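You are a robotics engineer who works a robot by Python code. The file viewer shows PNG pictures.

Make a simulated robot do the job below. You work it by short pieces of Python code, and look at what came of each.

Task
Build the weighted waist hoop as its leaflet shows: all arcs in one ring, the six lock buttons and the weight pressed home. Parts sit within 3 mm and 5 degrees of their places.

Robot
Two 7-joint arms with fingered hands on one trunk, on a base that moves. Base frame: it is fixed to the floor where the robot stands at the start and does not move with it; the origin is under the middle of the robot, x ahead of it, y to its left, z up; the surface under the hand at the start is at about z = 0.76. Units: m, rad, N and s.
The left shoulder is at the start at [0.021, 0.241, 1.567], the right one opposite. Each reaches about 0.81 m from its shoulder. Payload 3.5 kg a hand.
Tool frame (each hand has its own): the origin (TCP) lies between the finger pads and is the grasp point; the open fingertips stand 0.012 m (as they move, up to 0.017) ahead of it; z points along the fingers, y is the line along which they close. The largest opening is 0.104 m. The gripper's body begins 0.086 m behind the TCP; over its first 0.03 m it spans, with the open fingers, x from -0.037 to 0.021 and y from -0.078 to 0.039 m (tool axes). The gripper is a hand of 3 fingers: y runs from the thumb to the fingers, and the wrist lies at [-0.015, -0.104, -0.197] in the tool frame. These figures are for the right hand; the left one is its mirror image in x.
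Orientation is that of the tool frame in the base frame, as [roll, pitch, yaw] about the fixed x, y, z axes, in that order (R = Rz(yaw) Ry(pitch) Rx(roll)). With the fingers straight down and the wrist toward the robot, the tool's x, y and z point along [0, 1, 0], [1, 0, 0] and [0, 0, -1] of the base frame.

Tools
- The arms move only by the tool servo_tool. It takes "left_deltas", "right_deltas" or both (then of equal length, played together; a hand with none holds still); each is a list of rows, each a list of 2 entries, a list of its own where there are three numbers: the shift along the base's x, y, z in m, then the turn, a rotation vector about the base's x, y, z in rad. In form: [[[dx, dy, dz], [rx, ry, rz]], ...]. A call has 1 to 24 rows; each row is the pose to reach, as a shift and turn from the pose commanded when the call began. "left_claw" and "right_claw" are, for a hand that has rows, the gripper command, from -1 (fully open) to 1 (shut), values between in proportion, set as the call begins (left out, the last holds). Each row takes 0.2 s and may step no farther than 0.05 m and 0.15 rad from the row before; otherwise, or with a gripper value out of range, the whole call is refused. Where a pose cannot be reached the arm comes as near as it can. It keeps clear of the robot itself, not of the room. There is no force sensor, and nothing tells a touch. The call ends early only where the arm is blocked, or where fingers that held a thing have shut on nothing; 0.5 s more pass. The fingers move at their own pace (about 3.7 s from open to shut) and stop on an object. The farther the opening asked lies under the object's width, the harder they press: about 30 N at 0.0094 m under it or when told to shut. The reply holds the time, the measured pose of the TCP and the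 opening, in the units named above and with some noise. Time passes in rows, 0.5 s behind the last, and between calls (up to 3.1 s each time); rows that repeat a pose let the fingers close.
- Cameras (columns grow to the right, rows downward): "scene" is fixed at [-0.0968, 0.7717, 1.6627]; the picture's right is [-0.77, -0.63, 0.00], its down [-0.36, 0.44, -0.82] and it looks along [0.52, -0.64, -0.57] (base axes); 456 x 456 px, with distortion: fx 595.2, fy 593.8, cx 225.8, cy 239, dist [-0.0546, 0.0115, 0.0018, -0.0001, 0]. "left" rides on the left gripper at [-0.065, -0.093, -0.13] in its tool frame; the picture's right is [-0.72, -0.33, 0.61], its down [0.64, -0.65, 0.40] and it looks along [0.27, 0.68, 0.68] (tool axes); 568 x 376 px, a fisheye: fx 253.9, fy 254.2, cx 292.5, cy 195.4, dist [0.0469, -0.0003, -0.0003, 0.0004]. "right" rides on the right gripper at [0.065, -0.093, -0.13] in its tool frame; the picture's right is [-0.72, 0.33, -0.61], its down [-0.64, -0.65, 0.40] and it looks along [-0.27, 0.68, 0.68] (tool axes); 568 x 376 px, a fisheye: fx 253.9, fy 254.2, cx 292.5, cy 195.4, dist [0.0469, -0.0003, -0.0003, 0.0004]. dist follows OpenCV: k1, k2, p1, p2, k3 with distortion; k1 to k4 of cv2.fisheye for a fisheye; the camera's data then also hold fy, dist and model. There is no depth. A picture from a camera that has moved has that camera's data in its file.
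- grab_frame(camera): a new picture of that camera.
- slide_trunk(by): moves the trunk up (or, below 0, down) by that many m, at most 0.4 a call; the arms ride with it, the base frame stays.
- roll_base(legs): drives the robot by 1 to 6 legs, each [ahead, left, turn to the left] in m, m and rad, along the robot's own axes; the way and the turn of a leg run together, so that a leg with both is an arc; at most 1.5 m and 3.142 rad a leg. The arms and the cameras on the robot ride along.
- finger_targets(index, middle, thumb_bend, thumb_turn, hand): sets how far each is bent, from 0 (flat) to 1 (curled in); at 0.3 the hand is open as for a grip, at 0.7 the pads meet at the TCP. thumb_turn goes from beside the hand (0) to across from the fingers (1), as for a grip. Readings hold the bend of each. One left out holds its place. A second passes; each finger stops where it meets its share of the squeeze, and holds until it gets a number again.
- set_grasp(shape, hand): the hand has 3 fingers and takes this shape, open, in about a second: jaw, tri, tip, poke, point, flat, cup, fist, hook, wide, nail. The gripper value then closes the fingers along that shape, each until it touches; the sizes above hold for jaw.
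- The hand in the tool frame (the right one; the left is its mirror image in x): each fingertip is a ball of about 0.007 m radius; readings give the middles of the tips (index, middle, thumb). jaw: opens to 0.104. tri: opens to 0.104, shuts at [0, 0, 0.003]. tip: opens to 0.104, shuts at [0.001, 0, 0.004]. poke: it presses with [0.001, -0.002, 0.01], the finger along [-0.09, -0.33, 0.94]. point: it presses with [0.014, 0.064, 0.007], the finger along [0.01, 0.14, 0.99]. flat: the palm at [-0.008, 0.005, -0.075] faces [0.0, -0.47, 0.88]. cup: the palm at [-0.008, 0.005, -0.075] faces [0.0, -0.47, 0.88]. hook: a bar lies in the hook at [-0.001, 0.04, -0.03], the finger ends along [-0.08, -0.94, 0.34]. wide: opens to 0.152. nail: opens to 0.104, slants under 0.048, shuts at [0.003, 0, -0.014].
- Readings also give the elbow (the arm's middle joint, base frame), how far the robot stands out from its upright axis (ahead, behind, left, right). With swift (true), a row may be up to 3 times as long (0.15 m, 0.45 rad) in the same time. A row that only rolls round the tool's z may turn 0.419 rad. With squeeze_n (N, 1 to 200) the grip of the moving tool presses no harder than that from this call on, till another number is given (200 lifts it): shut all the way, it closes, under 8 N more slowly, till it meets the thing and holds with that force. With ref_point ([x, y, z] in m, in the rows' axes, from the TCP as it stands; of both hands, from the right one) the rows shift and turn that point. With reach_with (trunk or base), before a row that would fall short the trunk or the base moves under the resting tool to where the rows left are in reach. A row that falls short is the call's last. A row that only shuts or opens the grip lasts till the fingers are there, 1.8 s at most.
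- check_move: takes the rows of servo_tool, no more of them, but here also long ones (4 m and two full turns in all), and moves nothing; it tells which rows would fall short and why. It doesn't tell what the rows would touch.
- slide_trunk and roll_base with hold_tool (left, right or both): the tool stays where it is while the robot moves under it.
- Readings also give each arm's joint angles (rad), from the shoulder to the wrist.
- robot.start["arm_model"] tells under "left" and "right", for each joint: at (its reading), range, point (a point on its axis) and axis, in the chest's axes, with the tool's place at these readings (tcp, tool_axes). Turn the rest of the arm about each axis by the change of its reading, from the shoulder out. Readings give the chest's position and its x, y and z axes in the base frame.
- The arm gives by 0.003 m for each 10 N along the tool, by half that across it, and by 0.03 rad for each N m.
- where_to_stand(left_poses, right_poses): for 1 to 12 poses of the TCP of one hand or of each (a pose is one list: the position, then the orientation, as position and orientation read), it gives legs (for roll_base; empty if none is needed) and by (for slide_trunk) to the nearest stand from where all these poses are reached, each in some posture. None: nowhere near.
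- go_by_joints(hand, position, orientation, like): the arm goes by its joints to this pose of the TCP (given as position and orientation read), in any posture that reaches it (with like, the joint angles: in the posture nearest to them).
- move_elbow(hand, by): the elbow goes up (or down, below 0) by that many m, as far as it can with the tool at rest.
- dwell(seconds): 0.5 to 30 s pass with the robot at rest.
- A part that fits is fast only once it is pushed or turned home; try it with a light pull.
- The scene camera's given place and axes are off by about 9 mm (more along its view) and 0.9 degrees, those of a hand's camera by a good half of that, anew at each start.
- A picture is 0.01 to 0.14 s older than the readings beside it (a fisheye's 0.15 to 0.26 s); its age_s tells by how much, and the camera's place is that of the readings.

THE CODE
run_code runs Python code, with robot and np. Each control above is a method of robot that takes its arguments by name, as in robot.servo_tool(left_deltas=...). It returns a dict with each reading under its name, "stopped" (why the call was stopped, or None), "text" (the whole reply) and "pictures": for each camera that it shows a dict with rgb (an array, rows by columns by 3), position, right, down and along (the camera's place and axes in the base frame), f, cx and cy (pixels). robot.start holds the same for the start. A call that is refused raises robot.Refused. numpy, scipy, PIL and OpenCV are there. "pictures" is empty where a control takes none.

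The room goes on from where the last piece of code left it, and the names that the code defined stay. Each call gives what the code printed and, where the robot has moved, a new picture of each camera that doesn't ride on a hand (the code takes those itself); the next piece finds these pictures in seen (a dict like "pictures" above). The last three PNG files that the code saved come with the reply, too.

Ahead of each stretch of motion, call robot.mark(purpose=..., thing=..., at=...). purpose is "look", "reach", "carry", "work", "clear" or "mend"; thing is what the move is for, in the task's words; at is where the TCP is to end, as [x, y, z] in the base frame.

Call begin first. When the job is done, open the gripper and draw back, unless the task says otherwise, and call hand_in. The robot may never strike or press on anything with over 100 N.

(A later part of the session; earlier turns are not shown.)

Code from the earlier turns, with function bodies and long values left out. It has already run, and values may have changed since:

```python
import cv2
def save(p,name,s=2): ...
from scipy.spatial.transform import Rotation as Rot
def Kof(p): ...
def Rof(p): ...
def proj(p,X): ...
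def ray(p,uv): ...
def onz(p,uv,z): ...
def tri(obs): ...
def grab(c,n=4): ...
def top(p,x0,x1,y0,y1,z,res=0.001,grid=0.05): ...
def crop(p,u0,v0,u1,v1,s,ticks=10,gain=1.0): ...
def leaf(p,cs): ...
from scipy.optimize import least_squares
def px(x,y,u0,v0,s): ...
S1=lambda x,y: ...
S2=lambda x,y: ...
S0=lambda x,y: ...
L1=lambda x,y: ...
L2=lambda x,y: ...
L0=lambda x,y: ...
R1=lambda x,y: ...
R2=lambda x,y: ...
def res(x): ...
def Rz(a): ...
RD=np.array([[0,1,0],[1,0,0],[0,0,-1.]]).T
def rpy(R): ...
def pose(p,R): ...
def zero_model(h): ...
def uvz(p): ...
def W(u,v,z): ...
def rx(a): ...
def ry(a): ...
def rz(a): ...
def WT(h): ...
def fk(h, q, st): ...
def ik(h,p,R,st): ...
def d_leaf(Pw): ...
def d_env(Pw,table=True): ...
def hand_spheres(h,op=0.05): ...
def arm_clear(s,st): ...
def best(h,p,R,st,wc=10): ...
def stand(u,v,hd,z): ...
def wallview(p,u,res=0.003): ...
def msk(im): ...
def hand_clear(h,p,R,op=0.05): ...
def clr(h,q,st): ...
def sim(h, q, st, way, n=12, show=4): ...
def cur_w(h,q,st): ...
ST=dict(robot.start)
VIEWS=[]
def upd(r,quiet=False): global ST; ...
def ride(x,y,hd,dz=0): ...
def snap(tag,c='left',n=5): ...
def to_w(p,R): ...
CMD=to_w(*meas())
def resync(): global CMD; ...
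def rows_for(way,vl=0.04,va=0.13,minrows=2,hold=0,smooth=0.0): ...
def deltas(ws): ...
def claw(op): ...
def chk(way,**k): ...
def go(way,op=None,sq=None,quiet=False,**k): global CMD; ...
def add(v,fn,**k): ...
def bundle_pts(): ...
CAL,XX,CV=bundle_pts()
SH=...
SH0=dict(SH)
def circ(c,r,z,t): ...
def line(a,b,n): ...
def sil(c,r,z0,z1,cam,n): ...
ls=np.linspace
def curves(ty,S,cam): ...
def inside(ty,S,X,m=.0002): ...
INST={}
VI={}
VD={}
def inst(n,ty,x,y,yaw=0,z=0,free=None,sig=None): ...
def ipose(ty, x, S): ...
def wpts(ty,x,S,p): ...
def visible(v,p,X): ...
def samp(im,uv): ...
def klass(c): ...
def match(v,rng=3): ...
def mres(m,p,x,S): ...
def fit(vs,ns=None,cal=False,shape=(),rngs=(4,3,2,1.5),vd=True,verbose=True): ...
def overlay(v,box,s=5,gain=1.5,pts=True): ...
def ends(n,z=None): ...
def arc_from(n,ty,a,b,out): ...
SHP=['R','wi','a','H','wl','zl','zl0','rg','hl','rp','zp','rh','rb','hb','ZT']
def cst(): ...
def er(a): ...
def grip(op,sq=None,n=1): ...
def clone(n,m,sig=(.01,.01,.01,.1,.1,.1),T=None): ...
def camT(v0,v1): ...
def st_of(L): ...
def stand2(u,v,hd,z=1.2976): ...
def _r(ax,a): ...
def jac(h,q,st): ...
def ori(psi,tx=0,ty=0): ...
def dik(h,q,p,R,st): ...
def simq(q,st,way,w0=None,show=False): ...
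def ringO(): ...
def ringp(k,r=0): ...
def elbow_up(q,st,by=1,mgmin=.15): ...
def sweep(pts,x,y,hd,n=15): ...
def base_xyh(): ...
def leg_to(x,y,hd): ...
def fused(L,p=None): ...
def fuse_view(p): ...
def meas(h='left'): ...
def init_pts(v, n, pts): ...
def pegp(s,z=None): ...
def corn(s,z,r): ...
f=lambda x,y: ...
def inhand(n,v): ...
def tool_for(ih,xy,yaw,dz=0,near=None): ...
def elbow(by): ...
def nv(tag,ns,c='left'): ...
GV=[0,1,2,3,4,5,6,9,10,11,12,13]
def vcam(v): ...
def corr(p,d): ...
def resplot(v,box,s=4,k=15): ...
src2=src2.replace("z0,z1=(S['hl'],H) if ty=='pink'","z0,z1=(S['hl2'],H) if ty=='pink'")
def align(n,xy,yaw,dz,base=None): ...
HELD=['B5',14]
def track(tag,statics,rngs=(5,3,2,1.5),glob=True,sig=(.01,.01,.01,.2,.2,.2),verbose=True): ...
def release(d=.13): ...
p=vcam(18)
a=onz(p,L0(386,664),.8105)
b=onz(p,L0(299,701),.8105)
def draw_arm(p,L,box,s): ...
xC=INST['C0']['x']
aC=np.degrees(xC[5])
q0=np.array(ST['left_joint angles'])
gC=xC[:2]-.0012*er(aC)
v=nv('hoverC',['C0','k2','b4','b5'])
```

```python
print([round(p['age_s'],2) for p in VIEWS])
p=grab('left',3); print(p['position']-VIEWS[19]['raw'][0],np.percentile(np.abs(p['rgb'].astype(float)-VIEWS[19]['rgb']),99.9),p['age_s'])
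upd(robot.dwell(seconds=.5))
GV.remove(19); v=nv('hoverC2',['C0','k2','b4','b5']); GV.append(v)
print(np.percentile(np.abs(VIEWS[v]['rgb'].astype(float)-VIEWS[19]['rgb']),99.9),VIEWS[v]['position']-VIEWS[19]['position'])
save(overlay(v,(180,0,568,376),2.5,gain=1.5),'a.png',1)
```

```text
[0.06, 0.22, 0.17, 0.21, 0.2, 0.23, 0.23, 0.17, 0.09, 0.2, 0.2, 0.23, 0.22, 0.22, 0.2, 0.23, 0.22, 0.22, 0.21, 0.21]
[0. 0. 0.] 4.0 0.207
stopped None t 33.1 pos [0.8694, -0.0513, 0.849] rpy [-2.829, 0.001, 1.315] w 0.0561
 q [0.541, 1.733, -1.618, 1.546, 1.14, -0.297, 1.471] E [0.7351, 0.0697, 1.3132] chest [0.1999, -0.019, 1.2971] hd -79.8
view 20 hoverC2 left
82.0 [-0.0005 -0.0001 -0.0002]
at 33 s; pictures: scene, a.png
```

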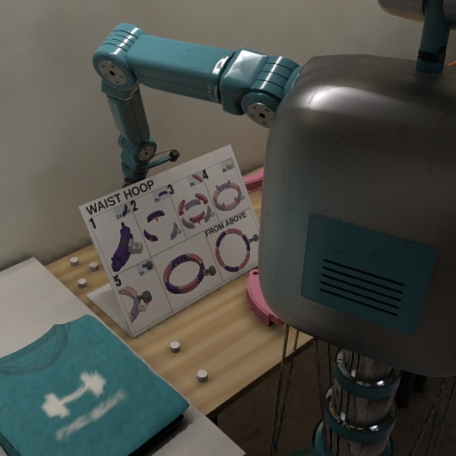

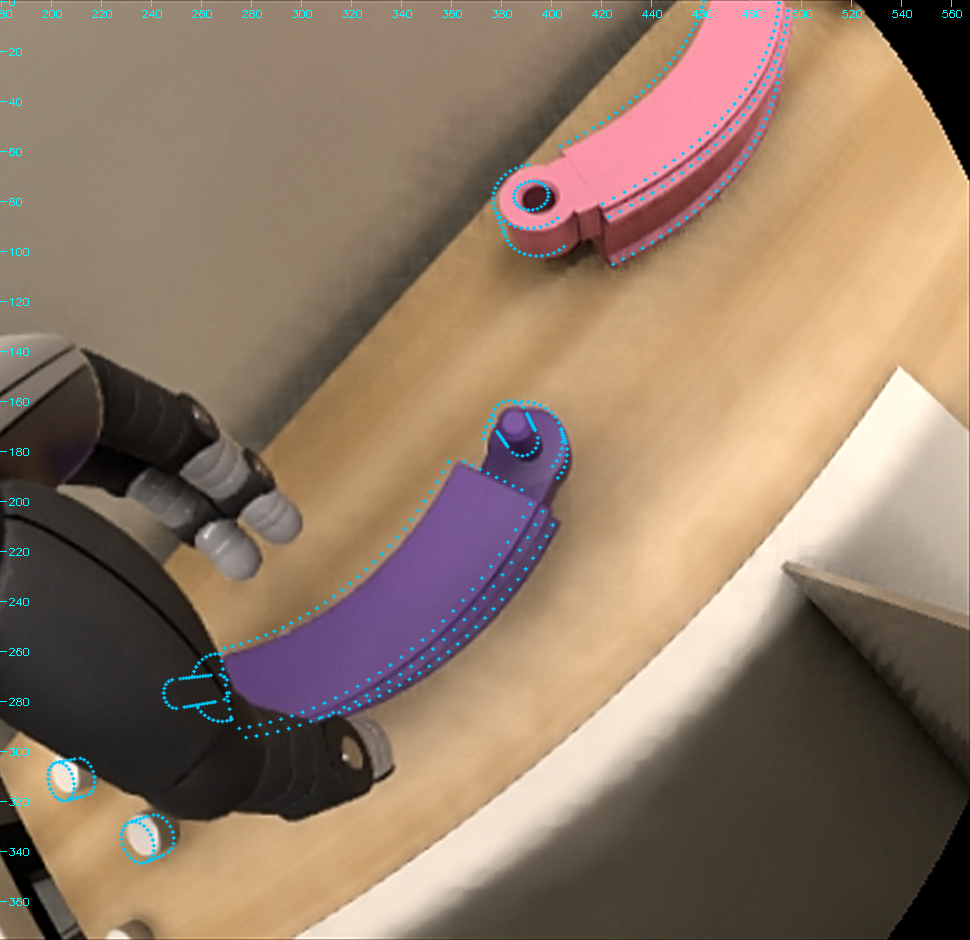

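```python
VS={5:15,9:10,11:10,14:15,15:4,17:15,18:15,19:15,3:1.5,4:1.5,6:2,12:1.5}
src2=src2.replace("sg=VSIG if VIEWS","sg=VSIG*VS.get(key[1],1) if VIEWS")
exec(src2[src2.index('def fit'):src2.index('def overlay')])
def rows_for(way,vl=0.04,va=0.13,minrows=2,hold=1,smooth=0.0):
    way=np.array([CMD]+[np.array(w,float) for w in way])
    seg=np.array([max(np.linalg.norm(b[:3]-a[:3])/vl,np.radians(np.linalg.norm(b[3:]-a[3:]))/va,1e-6) for a,b in zip(way[:-1],way[1:])])
    s=np.r_[0,np.cumsum(seg)]; L=s[-1]
    n=max(minrows,int(np.ceil(L+1.85)) if L>1 else 1)
    v=np.ones(n)
    if n>2: v[0]=.5; v[-1]=.15; v[-2]=.5
    if n==2: v[-1]=.4
    ss=np.cumsum(v)/v.sum()*L
    f=lambda t:np.array([np.interp(t,s,way[:,k]) for k in range(6)])
    ws=[]
    for t in ss:
        h=max(0,min(smooth,t,L-t)); ws.append(np.mean([f(t+d) for d in np.linspace(-h,h,7)],0))
    return ws+[ws[-1]]*hold
VI[20]=['C0','k2','b5']; GV.append(19)
VD[19]=np.r_[Rof(VIEWS[19])@np.array([-.001,-.005,.001]),0,0,0]
fit([19],ns=[],rngs=(6,4),verbose=False)
fit(GV,cal=True,shape=SHP,rngs=(4,3,2,1.5,1.5),verbose=['A','B','C0','k1','k2','k3']); print({v:(VD[v]*1e3).round(1) for v in GV}); print(ringp(2),ringO()[1]+120)
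```

```text
n 7865 mad px 0.151
  A [ 0.5185 -0.5616  0.    ] [   0.      0.   -103.16] sd [0.46 0.38 0.01] [0.01 0.01 0.09]
  B [ 0.6966 -0.371   0.    ] [ 0.    0.   16.33] sd [0.44 0.37 0.01] [0.01 0.01 0.08]
  C0 [ 0.8667 -0.0521  0.    ] [  0.     0.   165.56] sd [0.54 0.4  0.01] [0.01 0.01 0.09]
  k1 [ 0.4936 -0.0427  0.    ] [ 0.    0.   58.11] sd [0.32 0.32 0.01] [0.01 0.01 0.08]
  k2 [ 0.8775 -0.2758  0.    ] [  0.     0.   171.89] sd [0.46 0.39 0.01] [0.01 0.01 0.1 ]
  k3 [ 0.8266 -0.4789  0.    ] [  0.     0.   172.05] sd [0.47 0.38 0.01] [0.01 0.01 0.09]
{'scene': array([-0.0019,  0.0022, -0.0095, -0.0078, -0.0103, -0.003 , -0.0001,  0.    , -0.    , -0.    ]), 'left': array([-0.001 , -0.0032,  0.0094, -0.0088, -0.004 ,  0.0038,  0.0004,  0.    ,  0.    ,  0.    ]), 'right': array([ 0.0043, -0.0029, -0.0114, -0.0017, -0.0029,  0.    , -0.0001,  0.    ,  0.    ,  0.    ])} sdL [0.0011 0.0007 0.0012 0.0009 0.0007 0.0008 0.0007 0.0001 0.0001 0.0001]
{'wi': 14.71, 'a': 61.35, 'H': 39.62, 'wl': 18.8, 'zl': 36.43, 'rg': 13.81, 'hl': 19.96, 'rp': 5.37, 'zp': 49.57, 'rh': 6.2, 'rb': 10.0, 'hb': 14.56, 'ZT': 761.66, 'hl2': 20.39}
{0: array([-0.,  0., -0., -0., -0., -0.]), 1: array([ 0.4,  0.1, -0.1, -0.4,  0.9, -0.4]), 2: array([ 0.3, -0.1,  0.1, -0.2,  0.6,  0.3]), 3: array([-0.7,  0.4, -0.4, -0.9, -0.7,  1.4]), 4: array([-0.5,  0.1, -0.3,  0.3, -1.4, -0.6]), 5: array([-0.6,  0.4,  1. ,  1.6, -1.5, -5.1]), 6: array([-0.8,  0.4,  0.2,  0.8, -1. ,  0.7]), 9: array([-2.1, -1.7, -2.2,  1.9, -1.5, -0.7]), 10: array([ 0.6,  0. , -0.1,  0. ,  0.5,  0.1]), 11: array([-0.7, -0.6, -2.9, -2. ,  1.8,  2. ]), 12: array([-0.5, -0.2,  0.4,  0.4, -0.5,  0. ]), 13: array([ 0. , -0.2, -0.1,  0.2, -0. ,  0.2]), 14: array([-1.3,  0.4, -0.7,  0.3,  4.2,  4.7]), 15: array([-0. , -0.1,  1.4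, -1.3, -1.1,  3.2]), 16: array([0.4, 0.3, 0.3, 0. , 0. , 0.7]), 17: array([-0.4,  1.3,  0.4,  2.7,  2.5, -1.6]), 18: array([ 2.1,  0.1,  0.2,  1.1, -8.5, -8.2]), 20: array([-0.7, -0.4, -0.2,  0. , -0.5, -1.5]), 19: array([ 4.1, -4.6, -3.2,  3.6, -2.8,  3.1])}
[ 0.6962 -0.3721] 16.83630823198051
at 33 s; pictures: none, as the robot has not moved
```

```python
def tgt(w):
    w=np.array(w,float); w[:3]-=meas()[0]-CMD[:3]; return w
xC=INST['C0']['x']; aC=np.degrees(xC[5]); gC=xC[:2]-.0012*er(aC)+.001*er(aC+90)
go([tgt((*gC,SH['ZT']+.028,aC-180,18,0))],vl=.025,hold=0)
print(clr('left',np.array(ST['left_joint angles']),cst()))
grip(0,20)
v=nv('gripC',['C1','k2','b5']); clone('C0','C1',sig=(.01,.01,.01,.3,.3,.3)); HELD[:]=['C1',v]
fit([v],ns=['C1'],rngs=(6,4,2,1.5)); print(VD[v]*1e3)
save(overlay(v,(160,80,460,376),3,gain=2),'a.png',1)
```

```text
stopped None t 34.4 pos [0.8689, -0.0538, 0.7891] rpy [-2.83, 0.002, 1.313] w 0.0561
 q [0.51, 1.545, -1.676, 1.353, 1.031, -0.215, 1.609] E [0.7408, 0.0462, 1.2603] chest [0.1999, -0.019, 1.2971] hd -79.8
 err mm [-1.4 -0.1 -1.3] deg [-0.15 -0.04 -0.35] rows 5
(np.float64(0.01718154835393592), np.float64(0.025024408355743655), array([0.7385, 0.0441, 1.2616]))
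stopped None t 37.2 pos [0.8687, -0.0538, 0.7894] rpy [-2.833, 0.003, 1.312] w 0.03
 q [0.506, 1.546, -1.674, 1.356, 1.0, -0.215, 1.641] E [0.7408, 0.0462, 1.2603] chest [0.1997, -0.019, 1.2971] hd -79.9
 tips [[-0.0068, 0.0186, 0.0046], [0.0122, 0.0195, 0.0042], [-0.0001, -0.0295, 0.0036]] [0.61, 0.61, 0.55, 1.0]
view 21 gripC left
n 209 mad px 0.208
  C1 [ 0.8637 -0.0508  0.001 ] [  0.6    2.68 165.3 ] sd [0.33 0.21 0.6 ] [0.27 0.27 0.19]
[-0.4059  0.4975 -0.0229 -0.2552 -0.9037  2.4012]
at 37 s; pictures: scene, a.png
```

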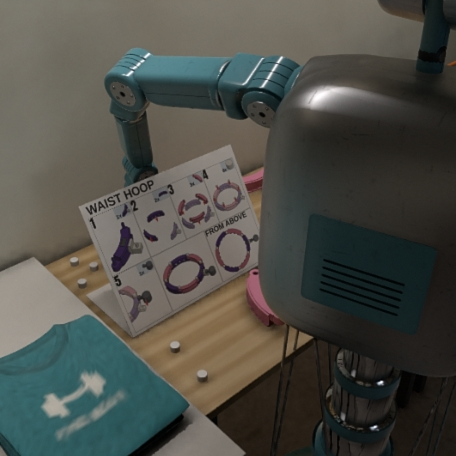

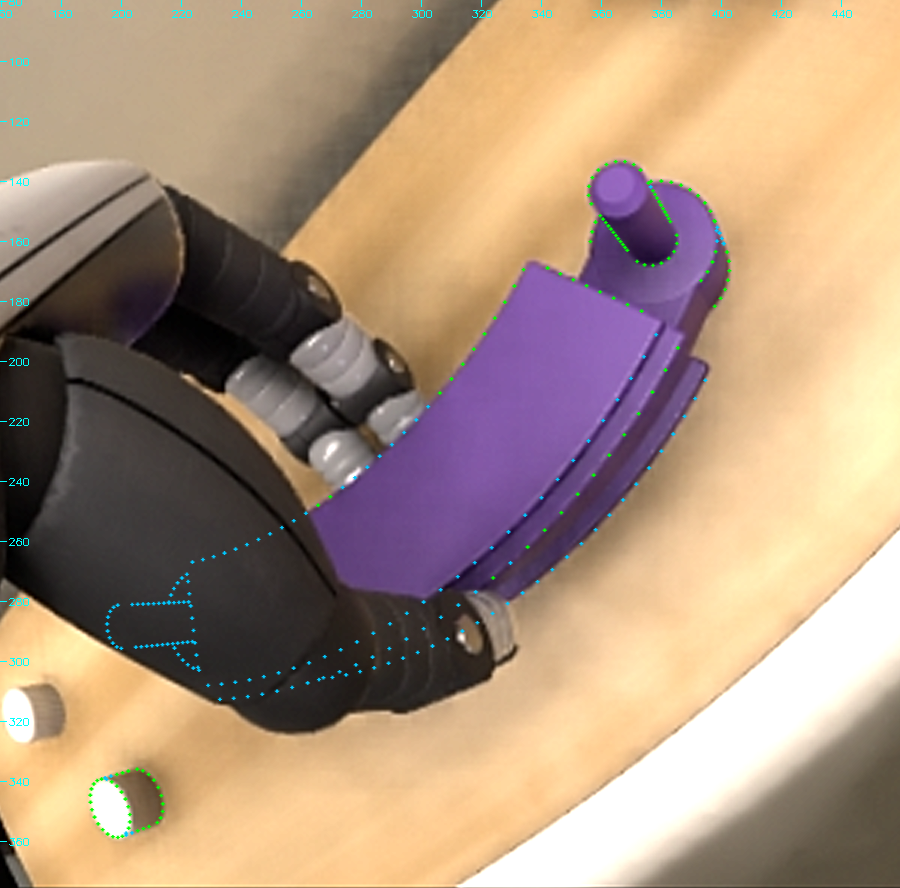

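```python
robot.mark(purpose='carry',thing='purple arc to its place in the ring',at=[*map(float,ringp(4)),.79])
go([CMD+[0.002,0,.02,0,0,0]],vl=.012)
print(ST['left_fingertips'])
v=nv('liftC',[]); clone('C1','C2',T=camT(21,v),sig=(.01,.01,.01,.4,.4,.3)); VI[v]=['C2','k2','b5']; HELD[:]=['C2',v]
save(overlay(v,(160,80,460,376),3,gain=2),'a.png',1)
```

```text
stopped None t 38.5 pos [0.8717, -0.0538, 0.8096] rpy [-2.829, 0.0, 1.321] w 0.0268
 q [0.518, 1.609, -1.653, 1.419, 1.073, -0.246, 1.562] E [0.7408, 0.0498, 1.2798] chest [0.2, -0.019, 1.297] hd -79.8
 err mm [-1.4  0.5 -1.1] deg [-0.05 -0.05  0.15] rows 5
[[-0.0062, 0.0166, 0.0045], [0.0112, 0.0174, 0.0033], [-0.0001, -0.0242, 0.0035]]
view 22 liftC left
at 39 s; pictures: scene, a.png
```

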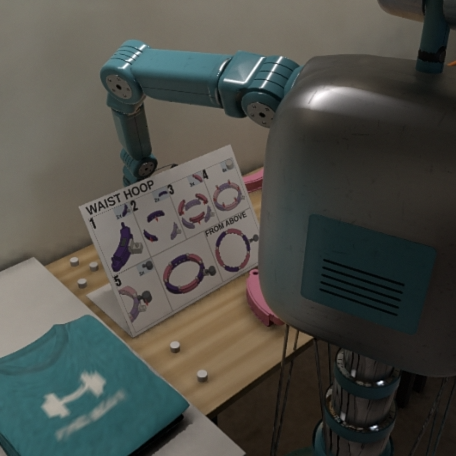

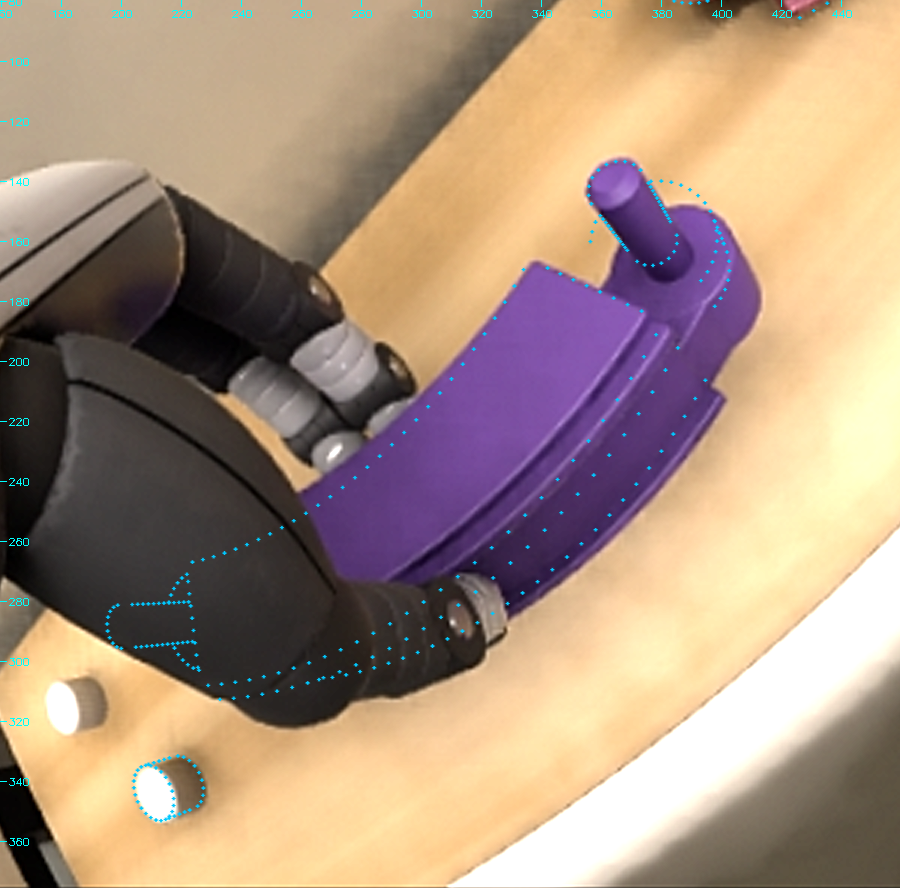

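```python
f=lambda x,y:px(x,y,160,80,3)
init_pts(22,'C2',[(pegp(1),f(613,178)),(corn(1,.04,.1353),f(533,262)),(corn(1,.04,.165),f(646,314)),(corn(1,.0365,.169),f(668,325)),(corn(1,.003,.169),f(726,398))])
fit([22],ns=['C2'],rngs=(3,2,1.5)); a=inhand('C2',22); print(a[0],np.degrees(Rot.from_matrix(a[1]@rz(np.pi)@RD.T).as_rotvec()))
def tips_in(n,v):
    t,Rt=VIEWS[v]['tcp']; R,o=ipose(INST[n]['ty'],INST[n]['x'],SH); X=(np.array(VIEWS[v]['st']['left_fingertips'])@Rt.T+t-o)@R
    return np.c_[np.hypot(X[:,0],X[:,1])-(.15 if INST[n]['ty'] in('purple','pink') else 0),X[:,1],X[:,2]]*1e3
print(tips_in('C1',21),tips_in('C2',22),tips_in('B1',10),tips_in('B4',13),sep='\n')
save(overlay(22,(240,110,440,330),4,gain=2),'a.png',1)
```

```text
[-1.2  0.8  0.6 -1.   0.  -1.1  0.8  1.  -0.2  0.3 -0.4  0.3  0.3  0.2  0.7 -0.2]
n 231 mad px 0.192
  C2 [ 0.8591 -0.0476  0.0282] [  5.39  18.89 162.39] sd [0.33 0.18 0.58] [0.22 0.24 0.21]
[ 0.0026 -0.0052  0.0221] [1.7085 0.4331 3.0888]
[[-20.2354   9.0489  17.9402]
 [-21.1684  -9.9497  18.0744]
 [ 25.6582   2.2645  31.3383]]
[[-21.3693   8.0794  18.5594]
 [-21.0785  -9.3481  19.5984]
 [ 19.5179   4.2609  18.2816]]
[[ 18.1681  -8.3001  23.746 ]
 [ 19.4179   9.5856  25.0882]
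 [-23.0546  -1.2404  24.9603]]
[[ 17.8501  -6.8567  23.8772]
 [ 18.1648  10.9423  24.4833]
 [-20.2134   0.893   30.1711]]
at 39 s; pictures: a.png
```

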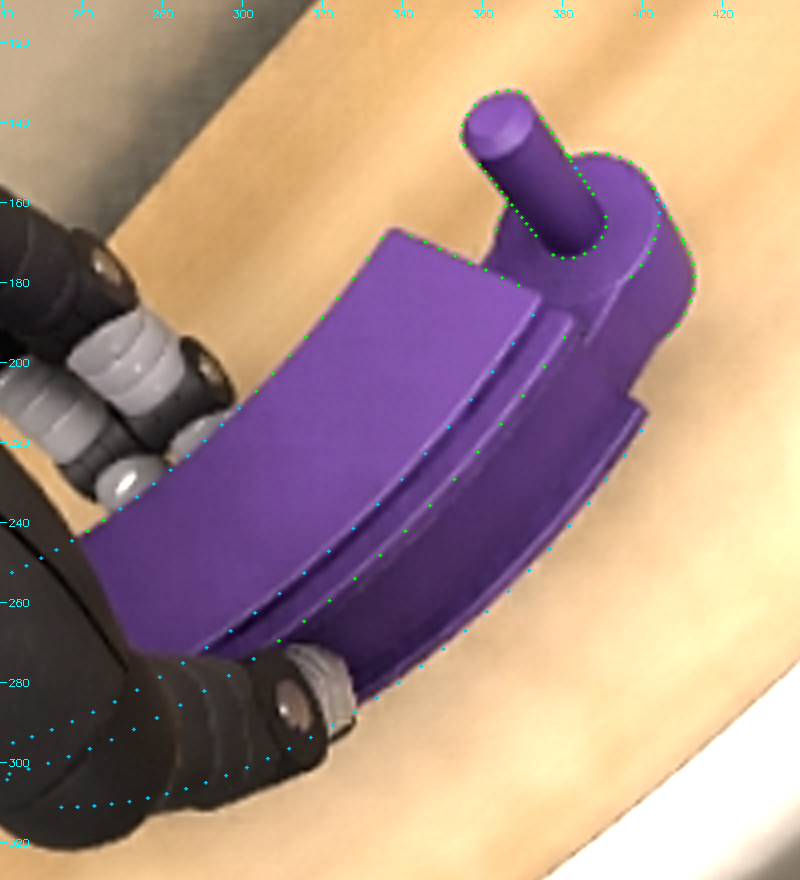

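```python
ih=inhand('C2',22); aA=ringO()[1]
wh=tool_for(ih,ringp(4),aA+240,.018,near=-43); print(wh)
way=[(*CMD[:2],.86,CMD[3],18,0),(*W(.868,-.1,.885),-10,18,0),(*W(.85,-.27,.885),-10,12,0),(*W(.6,-.29,.87),-35,3,0),wh+[0,0,.03,0,0,0],wh]
r=simq(np.array(ST['left_joint angles']),cst(),way,show=True)
if r[1]>.2 and r[2]>.015:
    go(way,vl=.04,smooth=1)
    n,v=track('hoverC',['A','B'],rngs=(6,4,3,2,1.5)); print(ringp(4),aA+240)
    save(overlay(v,(0,0,568,376),2),'a.png',1)
```

```text
[  0.4451  -0.3177   0.802  -40.0817  -1.696   -0.4789]
[  0.87  -0.05   0.86 -14.44  18.     0.  ] [ 0.54  1.76 -1.59  1.56  1.21 -0.32  1.4 ] mg 0.81 arm 0.031 hand 0.031 dq 0.08 [0.72 0.17 1.32]
[  0.85  -0.22   0.88 -10.    18.     0.  ] [ 0.75  1.51 -1.29  1.51  1.15 -0.89  1.46] mg 0.83 arm 0.046 hand 0.034 dq 0.10 [0.73 0.12 1.26]
[  0.8   -0.39   0.88 -10.    12.     0.  ] [ 0.99  1.02 -1.22  1.18  0.89 -1.18  1.51] mg 0.82 arm 0.049 hand 0.045 dq 0.10 [ 0.71 -0.    1.19]
[  0.55  -0.37   0.87 -35.     3.     0.  ] [ 0.89  0.87 -1.41  1.91  0.41 -1.53  1.93] mg 0.48 arm 0.068 hand 0.089 dq 0.14 [ 0.69 -0.02  1.15]
[  0.45  -0.32   0.83 -40.08  -1.7   -0.48] [ 0.75  0.64 -1.57  1.98  0.12 -1.76  2.12] mg 0.25 arm 0.069 hand 0.150 dq 0.14 [ 0.63 -0.04  1.09]
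[  0.45  -0.32   0.8  -40.08  -1.7   -0.48] [ 0.72  0.61 -1.59  1.88  0.09 -1.68  2.14] mg 0.29 arm 0.077 hand 0.167 dq 0.14 [ 0.63 -0.04  1.09]
stopped None t 44.0 pos [0.4445, -0.3192, 0.8007] rpy [3.112, 0.014, 0.871] w 0.0268
 q [0.731, 0.602, -1.609, 1.876, 0.093, -1.676, 2.157] E [0.6162, -0.1308, 1.0848] chest [0.1999, -0.0191, 1.2969] hd -79.9
 err mm [-1.3 -0.6 -1.5] deg [-0.14  0.16  0.01] rows 23
view 23 hoverC left
n 406 mad px 0.160
  C2_23 [ 0.4421 -0.3133  0.0156] [ -0.02   0.52 137.49] sd [0.43 0.43 0.52] [0.29 0.21 0.25]
 inhand [ 0.0024 -0.0048  0.0228] [  -0.39    3.15 -177.5 ] VD [ 0.1  0.7 -0.1 -0.8 -0.2  0.3]
[ 0.4432 -0.3129] 136.83630823198052
at 44 s; pictures: scene, a.png
```

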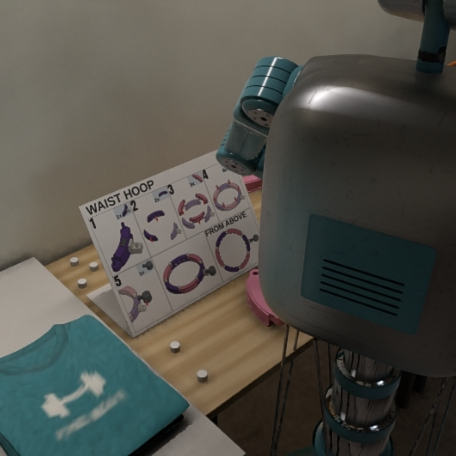

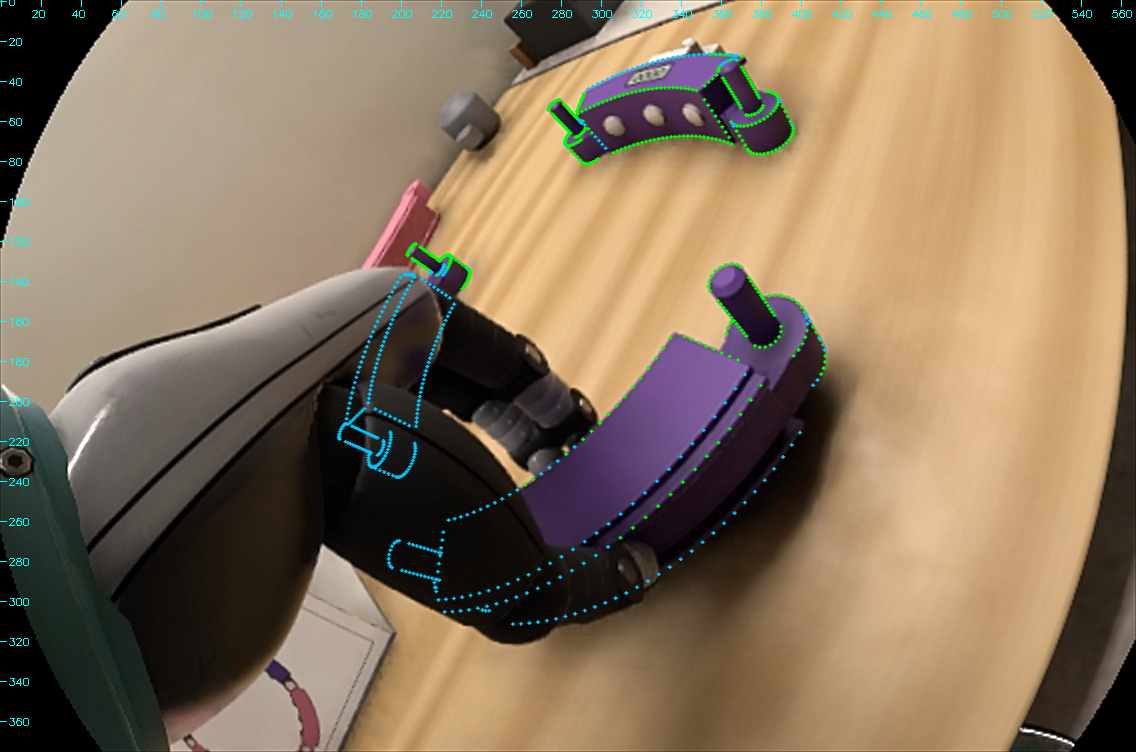

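```python
src2=src2.replace("A(circ(Z2,rl,S['zl0'],t),2)","A(circ(Z2,rl,S['zl0'],t))").replace("A(circ(Z2,ro,H,t),2)","A(circ(Z2,ro,H,t))")
exec(src2[src2.index('def curves'):src2.index('INST={}')]); SHP+=['wo','zl0']; SH0.update(wo=.015,zl0=.003)
def gfit(show,rngs=(2,1.5)):
    fit(GV,cal=True,shape=SHP,rngs=rngs,verbose=False)
    print('calL',(CAL['left'][:7]*1e3).round(1),'ZT %.4f'%SH['ZT'])
    for n in show: I=INST[n]; print(' ',n,I['x'][:3],np.degrees(I['x'][3:]).round(2),'sd',(I['sd'][:3]*1e3).round(2),np.degrees(I['sd'][3:]).round(2))
gfit(['A','B',n],(2,2,1.5)); print({s:round(float(SH[s])*1e3,2) for s in SHP})
gap=lambda a,b:np.linalg.norm((ends(a)[1]-ends(b)[0])[:2])
print('gap AB',gap('A','B'))
aA=ringO()[1]; inst('Ct','purple',*ringp(4),aA+240); x0=INST['Ct']['x'].copy()
def f(d):
    INST['Ct']['x']=x0+[d[0],d[1],0,0,0,d[2]/.075]; return np.r_[d,10*(gap('B','Ct')-.15),10*(gap('Ct','A')-.15)]
s=least_squares(f,np.zeros(3),x_scale=1e-3); f(s.x); xt=INST['Ct']['x']; print(xt[:2],np.degrees(xt[5]))
w=align(n,xt[:2],np.degrees(xt[5]),.002); print(w-CMD)
go([w],vl=.01)
n,v=track('lowC',['A','B'])
```

```text
calL [-1.1 -2.9  9.3 -8.6 -4.1  3.6  0.8] ZT 0.7617
  A [ 0.5187 -0.5616  0.    ] [   0.      0.   -103.16] sd [0.44 0.35 0.01] [0.01 0.01 0.08]
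  B [ 0.6963 -0.3709  0.    ] [ 0.    0.   16.37] sd [0.4  0.34 0.01] [0.01 0.01 0.07]
  C2_23 [ 0.4424 -0.3134  0.0156] [ -0.28   0.2  137.4 ] sd [0.46 0.48 0.5 ] [0.25 0.19 0.23]
{'wi': 14.72, 'a': 61.34, 'H': 39.49, 'wl': 18.81, 'zl': 36.45, 'rg': 13.81, 'hl': 19.92, 'rp': 5.37, 'zp': 49.52, 'rh': 6.16, 'rb': 10.01, 'hb': 14.49, 'ZT': 761.72, 'hl2': 20.36, 'wo': 14.62, 'zl0': 2.85}
gap AB 0.15027875091451215
[ 0.4435 -0.313 ] 136.84550199978696
[ 0.0009  0.0003 -0.0137 -0.5536  0.026   0.3427]
stopped None t 45.2 pos [0.4457, -0.3174, 0.7885] rpy [3.111, 0.003, 0.863] w 0.0268
 q [0.717, 0.586, -1.616, 1.827, 0.077, -1.644, 2.154] E [0.6099, -0.1286, 1.0828] chest [0.1999, -0.0191, 1.2969] hd -79.9
 err mm [-1.8 -0.6 -0.4] deg [-0.13 -0.04  0.08] rows 5
view 24 lowC left
n 451 mad px 0.160
  C2_24 [ 0.4441 -0.3131  0.0035] [  0.08  -0.24 136.8 ] sd [0.35 0.37 0.47] [0.26 0.19 0.23]
 inhand [ 0.0027 -0.0049  0.0227] [  -0.53    2.58 -177.3 ] VD [-0.5  0.2  0.6 -0.5 -0.3 -0. ]
at 45 s; pictures: scene
```

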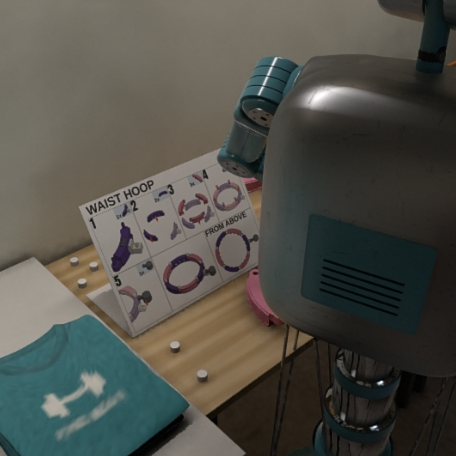

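```python
go([CMD+[-.0003,0,-.0037,0,0,0]],vl=.01,minrows=1,hold=0)
robot.mark(purpose='clear',thing='purple arc',at=[float(CMD[0]),float(CMD[1]),.86])
release()
v=nv('relC',['C','A','B']); inst('C','purple',*xt[:2],np.degrees(xt[5])); GV.append(v)
fit([v],ns=['C'],rngs=(6,4,2,1.5))
go([CMD+[0,0,.075,0,0,0]],vl=.035,quiet=True)
v=nv('upC',['C','A','B']); GV.append(v); VS[v]=2
gfit(['A','B','C'],(3,2,1.5)); print(gap('A','B'),gap('B','C'),gap('C','A'),VD[v]*1e3)
save(overlay(v,(120,40,480,376),3),'a.png',1)
```

```text
stopped None t 45.7 pos [0.4464, -0.3175, 0.7841] rpy [3.111, 0.003, 0.863] w 0.0268
 q [0.712, 0.583, -1.618, 1.815, 0.073, -1.635, 2.155] E [0.6081, -0.1282, 1.0792] chest [0.1999, -0.0191, 1.2969] hd -79.8
 err mm [-1.1 -0.2 -0.7] deg [-0.06 -0.06  0.03] rows 1
stopped None t 46.7 pos [0.4464, -0.3176, 0.7845] rpy [3.111, 0.004, 0.863] w 0.062
 q [0.712, 0.585, -1.618, 1.817, 0.073, -1.637, 2.155] E [0.6097, -0.1293, 1.0821] chest [0.1999, -0.019, 1.2969] hd -79.8
 tips [[-0.0061, 0.0332, 0.0047], [0.0109, 0.0326, 0.0043], [0.0045, -0.0431, 0.0032]] [0.5, 0.5, 0.43, 1.0]
view 25 relC left
n 448 mad px 0.165
  C [ 0.4439 -0.3115  0.    ] [  0.    0.  135.2] sd [0.2  0.18 0.01] [0.01 0.01 0.11]
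 err mm [-0.4  0.6  0.1] deg [-0.08 -0.05  0.06] rows 5
view 26 upC left
calL [-1.2 -3.1  9.3 -8.8 -4.   3.8  0.9] ZT 0.7618
  A [ 0.5185 -0.5616  0.    ] [   0.      0.   -103.18] sd [0.41 0.32 0.01] [0.01 0.01 0.07]
  B [ 0.6964 -0.371   0.    ] [ 0.    0.   16.37] sd [0.37 0.31 0.01] [0.01 0.01 0.07]
  C [ 0.4438 -0.3116  0.    ] [  0.    0.  135.1] sd [0.33 0.34 0.01] [0.01 0.01 0.09]
0.1504784293597012 0.14842741494566208 0.15276525037851724 [ 1.3019  0.2249  1.6881 -0.4921  1.2542 -0.1349]
at 48 s; pictures: scene, a.png
```

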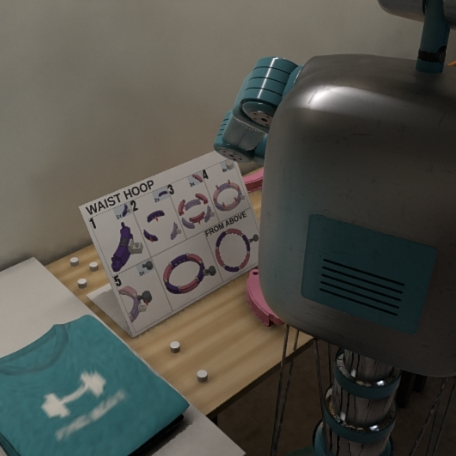

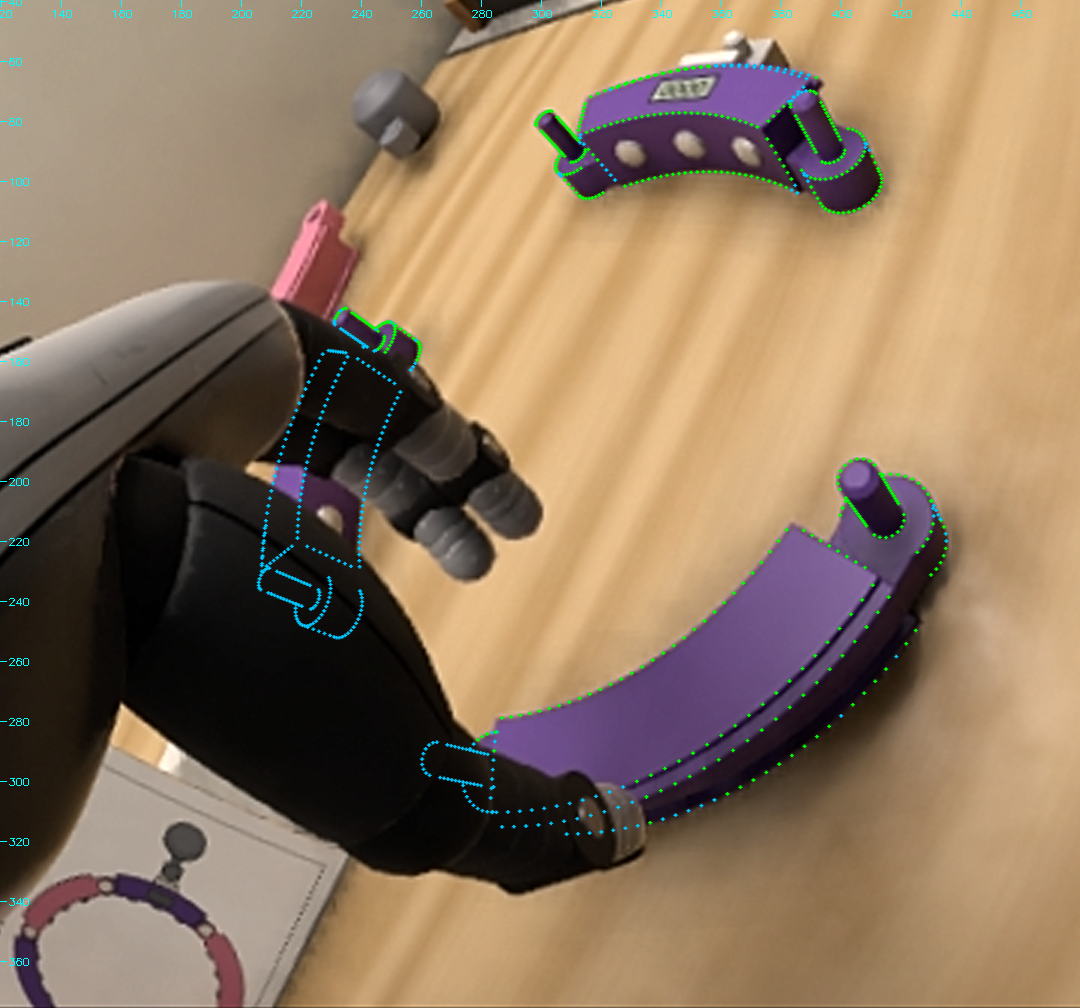

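```python
def gr(n,inside,z=.024,tx=0,ty=0,near=-60):
    x=INST[n]['x']; a=np.degrees(x[5])+(180 if inside else 0); a+=360*np.round((near-a)/360); return np.array([*x[:2],SH['ZT']+z,a,tx,ty])
def pl(k,inside,z=.024,ty=0,near=-60):
    a=ringO()[1]+60*k+(180 if inside else 0); a+=360*np.round((near-a)/360); return np.array([*ringp(k),SH['ZT']+z,a,0,ty])
UP=lambda d:np.array([0,0,d,0,0,0])
q0=np.array(ST['left_joint angles']); st=cst()
for ins in (0,1):
    g=gr('k1',ins); print('k1',ins,g)
    s=ik('left',g[:3],ori(*g[3:]),st)
    for i in np.where((s['mg']>.1)&(np.round(s['phi'])%20==0))[0]: print('   ',round(s['phi'][i]),s['Q'][i].round(2),arm_clear(s,st)[i].round(3))
    r=simq(q0,st,[g+UP(.07),g,g+UP(.08)],show=True)
    for vb in ([-.17] if ins==0 else [-.3]):
        s2=stand2(.195,vb,-80); p_=pl(1,ins,near=-130); r2=simq(r[0],s2,[p_+UP(.06),p_],show=True)
```

```text
k1 0 [ 0.4937 -0.0427  0.7858 58.1132  0.      0.    ]
    80 [ 0.51  0.88 -1.65  2.1   0.83 -1.72 -2.44] 0.053
    100 [ 0.92  0.78 -2.15  2.1   0.99 -1.47 -2.24] 0.072
    80 [ 0.51  0.88 -1.65  2.1  -2.31  1.72  0.71] 0.053
    100 [ 0.92  0.78 -2.15  2.1  -2.15  1.47  0.9 ] 0.072
[ 0.49 -0.04  0.86 58.11  0.    0.  ] [-0.17  0.76 -0.76  2.36  0.53 -2.24  3.49] mg -0.49 arm 0.073 hand 0.110 dq 0.10 [0.61 0.16 1.07]
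[ 0.49 -0.04  0.79 58.11  0.    0.  ] [-0.16  0.72 -0.84  2.1   0.43 -2.03  3.41] mg -0.46 arm 0.085 hand 0.093 dq 0.10 [0.6  0.15 1.06]
[ 0.49 -0.04  0.87 58.11  0.    0.  ] [-0.17  0.77 -0.75  2.4   0.55 -2.27  3.5 ] mg -0.50 arm 0.084 hand 0.106 dq 0.10 [0.61 0.16 1.07]
[  0.66  -0.52   0.85 -43.18   0.     0.  ] [ 0.51  1.21 -1.12  1.86  0.28 -1.06  1.7 ] mg -0.39 arm 0.054 hand 0.095 dq 0.14 [ 0.72 -0.12  1.18]
[  0.66  -0.52   0.79 -43.18   0.     0.  ] [ 0.47  1.09 -1.16  1.66  0.17 -0.96  1.75] mg 0.71 arm 0.069 hand 0.184 dq 0.14 [ 0.7  -0.13  1.15]
k1 1 [   0.4937   -0.0427    0.7858 -121.8868    0.        0.    ]
    -180 [ 0.33  1.37 -1.9   2.11 -1.15 -0.61  1.83] 0.098
    60 [-0.84 -0.14  0.57  2.11  1.06 -1.18 -1.56] 0.109
    80 [-0.97  0.12  0.38  2.11  1.13 -0.9  -1.39] 0.109
    160 [-0.81  1.26 -0.6   2.11 -1.01 -0.33  1.5 ] 0.109
    -180 [ 0.33  1.37 -1.9   2.11  2.    0.61 -1.32] 0.098
    60 [-0.84 -0.14  0.57  2.11 -2.08  1.18  1.58] 0.109
    80 [-0.97  0.12  0.38  2.11 -2.01  0.9   1.75] 0.109
    160 [-0.81  1.26 -0.6   2.11  2.13  0.33 -1.64] 0.109
[   0.49   -0.04    0.86 -121.89    0.      0.  ] [ 0.69  1.58 -2.24  2.36 -1.07 -0.58  1.69] mg 0.07 arm 0.066 hand 0.134 dq 0.14 [0.72 0.16 1.27]
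[   0.49   -0.04    0.79 -121.89    0.      0.  ] [ 0.63  1.33 -2.25  2.11 -1.15 -0.69  1.88] mg 0.23 arm 0.095 hand 0.100 dq 0.14 [0.72 0.12 1.21]
[   0.49   -0.04    0.87 -121.89    0.      0.  ] [ 0.72  1.62 -2.25  2.4  -1.06 -0.56  1.66] mg 0.11 arm 0.108 hand 0.113 dq 0.14 [0.72 0.17 1.28]
[   0.66   -0.52    0.85 -223.18    0.      0.  ] [ 1.42  1.14 -2.23  1.28 -0.94  1.27  0.47] mg 0.16 arm 0.131 hand 0.125 dq 0.22 [ 0.73 -0.32  1.25]
[   0.66   -0.52    0.79 -223.18    0.      0.  ] [ 1.21  0.99 -2.2   1.03 -0.82  1.2   0.34] mg 0.34 arm 0.125 hand 0.159 dq 0.22 [ 0.71 -0.35  1.2 ]
at 48 s; pictures: none, as the robot has not moved
```

```python
p=vcam(24); t,Rt=VIEWS[24]['tcp']
for ty in (-30,-20,-10,0,10,20,30):
    Rw=ori(0,0,ty); pts=np.array([[.02-.004,s*.075,z-.024] for s in (1,-1) for z in (.04,.02)]); print(ty,proj(p,(pts@Rw)@Rt.T+t).round(0).ravel(),(Rw@WT('left')).round(2))
def pickplace(g,p_,via=[]): return [g+UP(.07),g,g+UP(.09)]+via+[p_+UP(.07),p_,p_+UP(.07)]
W3=pickplace(gr('k3',1),pl(5,1)); W2=pickplace(gr('k2',1,ty=20,tx=8),pl(3,1,ty=20),[(*W(.8,-.3,.88),-40,0,20)]); W1=pickplace(gr('k1',1),pl(1,1,near=-200))
for hd,vb in [(-80,-.2),(-80,-.26),(-80,-.32),(-65,-.26),(-65,-.32),(-50,-.32)]:
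    s2=stand2(.195 if hd<-60 else .18,vb,hd); q=q0; o=[]
    for Wy in (W3,W2,W1):
        r=simq(q,s2,Wy); q=r[0]; o.append(np.round(r[1:],3))
    print(hd,vb,*o)
q=q0
for Wy in (W3,W2,W1): q=simq(q,stand2(.195,-.3,-80),Wy,show=True)[0]
```

```text
-30 [180. 259. 195. 272. 390. 177. 387. 196.] [-0.1   0.11  0.16]
-20 [188. 269. 205. 279. 387. 164. 388. 184.] [-0.1   0.08  0.18]
-10 [198. 277. 217. 284. 380. 153. 387. 172.] [-0.1   0.05  0.19]
0 [209. 283. 229. 287. 369. 143. 382. 160.] [-0.1   0.02  0.2 ]
10 [222. 287. 243. 289. 354. 135. 373. 150.] [-0.1  -0.02  0.2 ]
20 [235. 289. 256. 289. 335. 130. 361. 141.] [-0.1  -0.05  0.19]
30 [249. 290. 270. 287. 311. 128. 344. 134.] [-0.1  -0.09  0.18]
-80 -0.2 [-0.221  0.092  0.07   0.115] [-0.173  0.033  0.018  0.156] [-0.944  0.024  0.015  0.359]
-80 -0.26 [-0.24   0.08   0.07   0.111] [-0.177  0.043  0.018  0.17 ] [-2.095  0.024  0.015  0.299]
-80 -0.32 [-0.312  0.046  0.07   0.117] [-0.256  0.053  0.018  0.185] [-1.85   0.024  0.015  0.253]
-65 -0.26 [-0.275  0.074  0.07   0.12 ] [-0.226  0.013  0.018  0.166] [-1.116  0.024  0.015  0.423]
-65 -0.32 [-0.295  0.042  0.07   0.114] [-0.23   0.026  0.018  0.184] [-2.23   0.024  0.015  0.286]
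-50 -0.32 [-0.241  0.053  0.07   0.144] [-0.184  0.007  0.018  0.302] [-2.393  0.024  0.015  0.707]
[ 0.83 -0.48  0.86 -8.    0.    0.  ] [ 0.67  1.59 -1.54  1.69  0.46 -0.81  2.18] mg 0.21 arm 0.144 hand 0.070 dq 0.09 [ 0.73 -0.19  1.28]
[ 0.83 -0.48  0.79 -8.    0.    0.  ] [ 0.61  1.4  -1.6   1.46  0.36 -0.72  2.32] mg 0.69 arm 0.125 hand 0.070 dq 0.09 [ 0.73 -0.22  1.23]
[ 0.83 -0.48  0.88 -8.    0.    0.  ] [ 0.7   1.65 -1.53  1.75  0.5  -0.83  2.14] mg 0.74 arm 0.137 hand 0.070 dq 0.11 [ 0.73 -0.18  1.29]
[ 0.41 -0.46  0.86 16.82  0.    0.  ] [ 0.52  0.66 -1.53  2.26  0.56 -2.25  3.28] mg -0.27 arm 0.056 hand 0.100 dq 0.11 [ 0.63 -0.32  1.07]
[ 0.41 -0.46  0.79 16.82  0.    0.  ] [ 0.49  0.62 -1.61  2.02  0.46 -2.04  3.22] mg -0.25 arm 0.056 hand 0.255 dq 0.11 [ 0.62 -0.32  1.06]
[ 0.41 -0.46  0.86 16.82  0.    0.  ] [ 0.52  0.66 -1.53  2.26  0.56 -2.25  3.28] mg -0.27 arm 0.056 hand 0.260 dq 0.11 [ 0.63 -0.33  1.07]
[ 0.88 -0.28  0.86 -8.07  8.   20.  ] [ 0.44  1.73 -1.66  1.5   0.76 -0.54  1.83] mg -0.22 arm 0.061 hand 0.043 dq 0.13 [ 0.72 -0.17  1.31]
[ 0.88 -0.28  0.79 -8.07  8.   20.  ] [ 0.41  1.49 -1.72  1.26  0.71 -0.48  1.94] mg 0.84 arm 0.050 hand 0.043 dq 0.13 [ 0.73 -0.19  1.25]
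[ 0.88 -0.28  0.88 -8.07  8.   20.  ] [ 0.46  1.79 -1.65  1.56  0.79 -0.56  1.78] mg 0.78 arm 0.057 hand 0.043 dq 0.13 [ 0.72 -0.16  1.33]
[  0.75  -0.41   0.88 -40.     0.    20.  ] [ 0.54  1.74 -1.63  2.12  0.04 -1.01  1.97] mg 0.39 arm 0.071 hand 0.060 dq 0.17 [ 0.72 -0.16  1.32]
[   0.59   -0.27    0.86 -103.18    0.     20.  ] [ 0.16  1.57 -2.17  2.08 -1.39 -1.28  2.07] mg 0.29 arm 0.098 hand 0.044 dq 0.18 [ 0.72 -0.16  1.27]
[   0.59   -0.27    0.79 -103.18    0.     20.  ] [ 0.16  1.34 -2.16  1.84 -1.28 -1.3   2.13] mg 0.40 arm 0.085 hand 0.018 dq 0.18 [ 0.71 -0.17  1.2 ]
[   0.59   -0.27    0.86 -103.18    0.     20.  ] [ 0.17  1.57 -2.18  2.08 -1.38 -1.28  2.07] mg 0.38 arm 0.096 hand 0.029 dq 0.18 [ 0.72 -0.16  1.27]
[   0.49   -0.04    0.86 -121.89    0.      0.  ] [-0.27  1.1  -2.43  1.48 -1.65 -1.63  2.26] mg 0.14 arm 0.099 hand 0.059 dq 0.08 [ 0.66 -0.12  1.16]
[   0.49   -0.04    0.79 -121.89    0.      0.  ] [-0.29  0.94 -2.37  1.23 -1.55 -1.56  2.4 ] mg 0.16 arm 0.092 hand 0.100 dq 0.09 [ 0.63 -0.11  1.12]
[   0.49   -0.04    0.88 -121.89    0.      0.  ] [-0.27  1.14 -2.45  1.53 -1.68 -1.65  2.22] mg 0.12 arm 0.093 hand 0.115 dq 0.12 [ 0.67 -0.12  1.17]
[   0.66   -0.52    0.86 -223.18    0.      0.  ] [ 0.41  1.11 -0.66  1.31 -4.69 -1.72  3.78] mg -1.83 arm 0.024 hand 0.015 dq 0.23 [ 0.71 -0.25  1.16]
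[   0.66   -0.52    0.79 -223.18    0.      0.  ] [ 0.45  0.94 -0.73  1.03 -4.81 -1.65  3.63] mg -1.94 arm 0.125 hand 0.159 dq 0.23 [ 0.69 -0.28  1.12]
[   0.66   -0.52    0.86 -223.18    0.      0.  ] [ 0.4   1.11 -0.66  1.31 -4.69 -1.73  3.78] mg -1.91 arm 0.127 hand 0.159 dq 0.23 [ 0.71 -0.25  1.16]
at 48 s; pictures: none, as the robot has not moved
```

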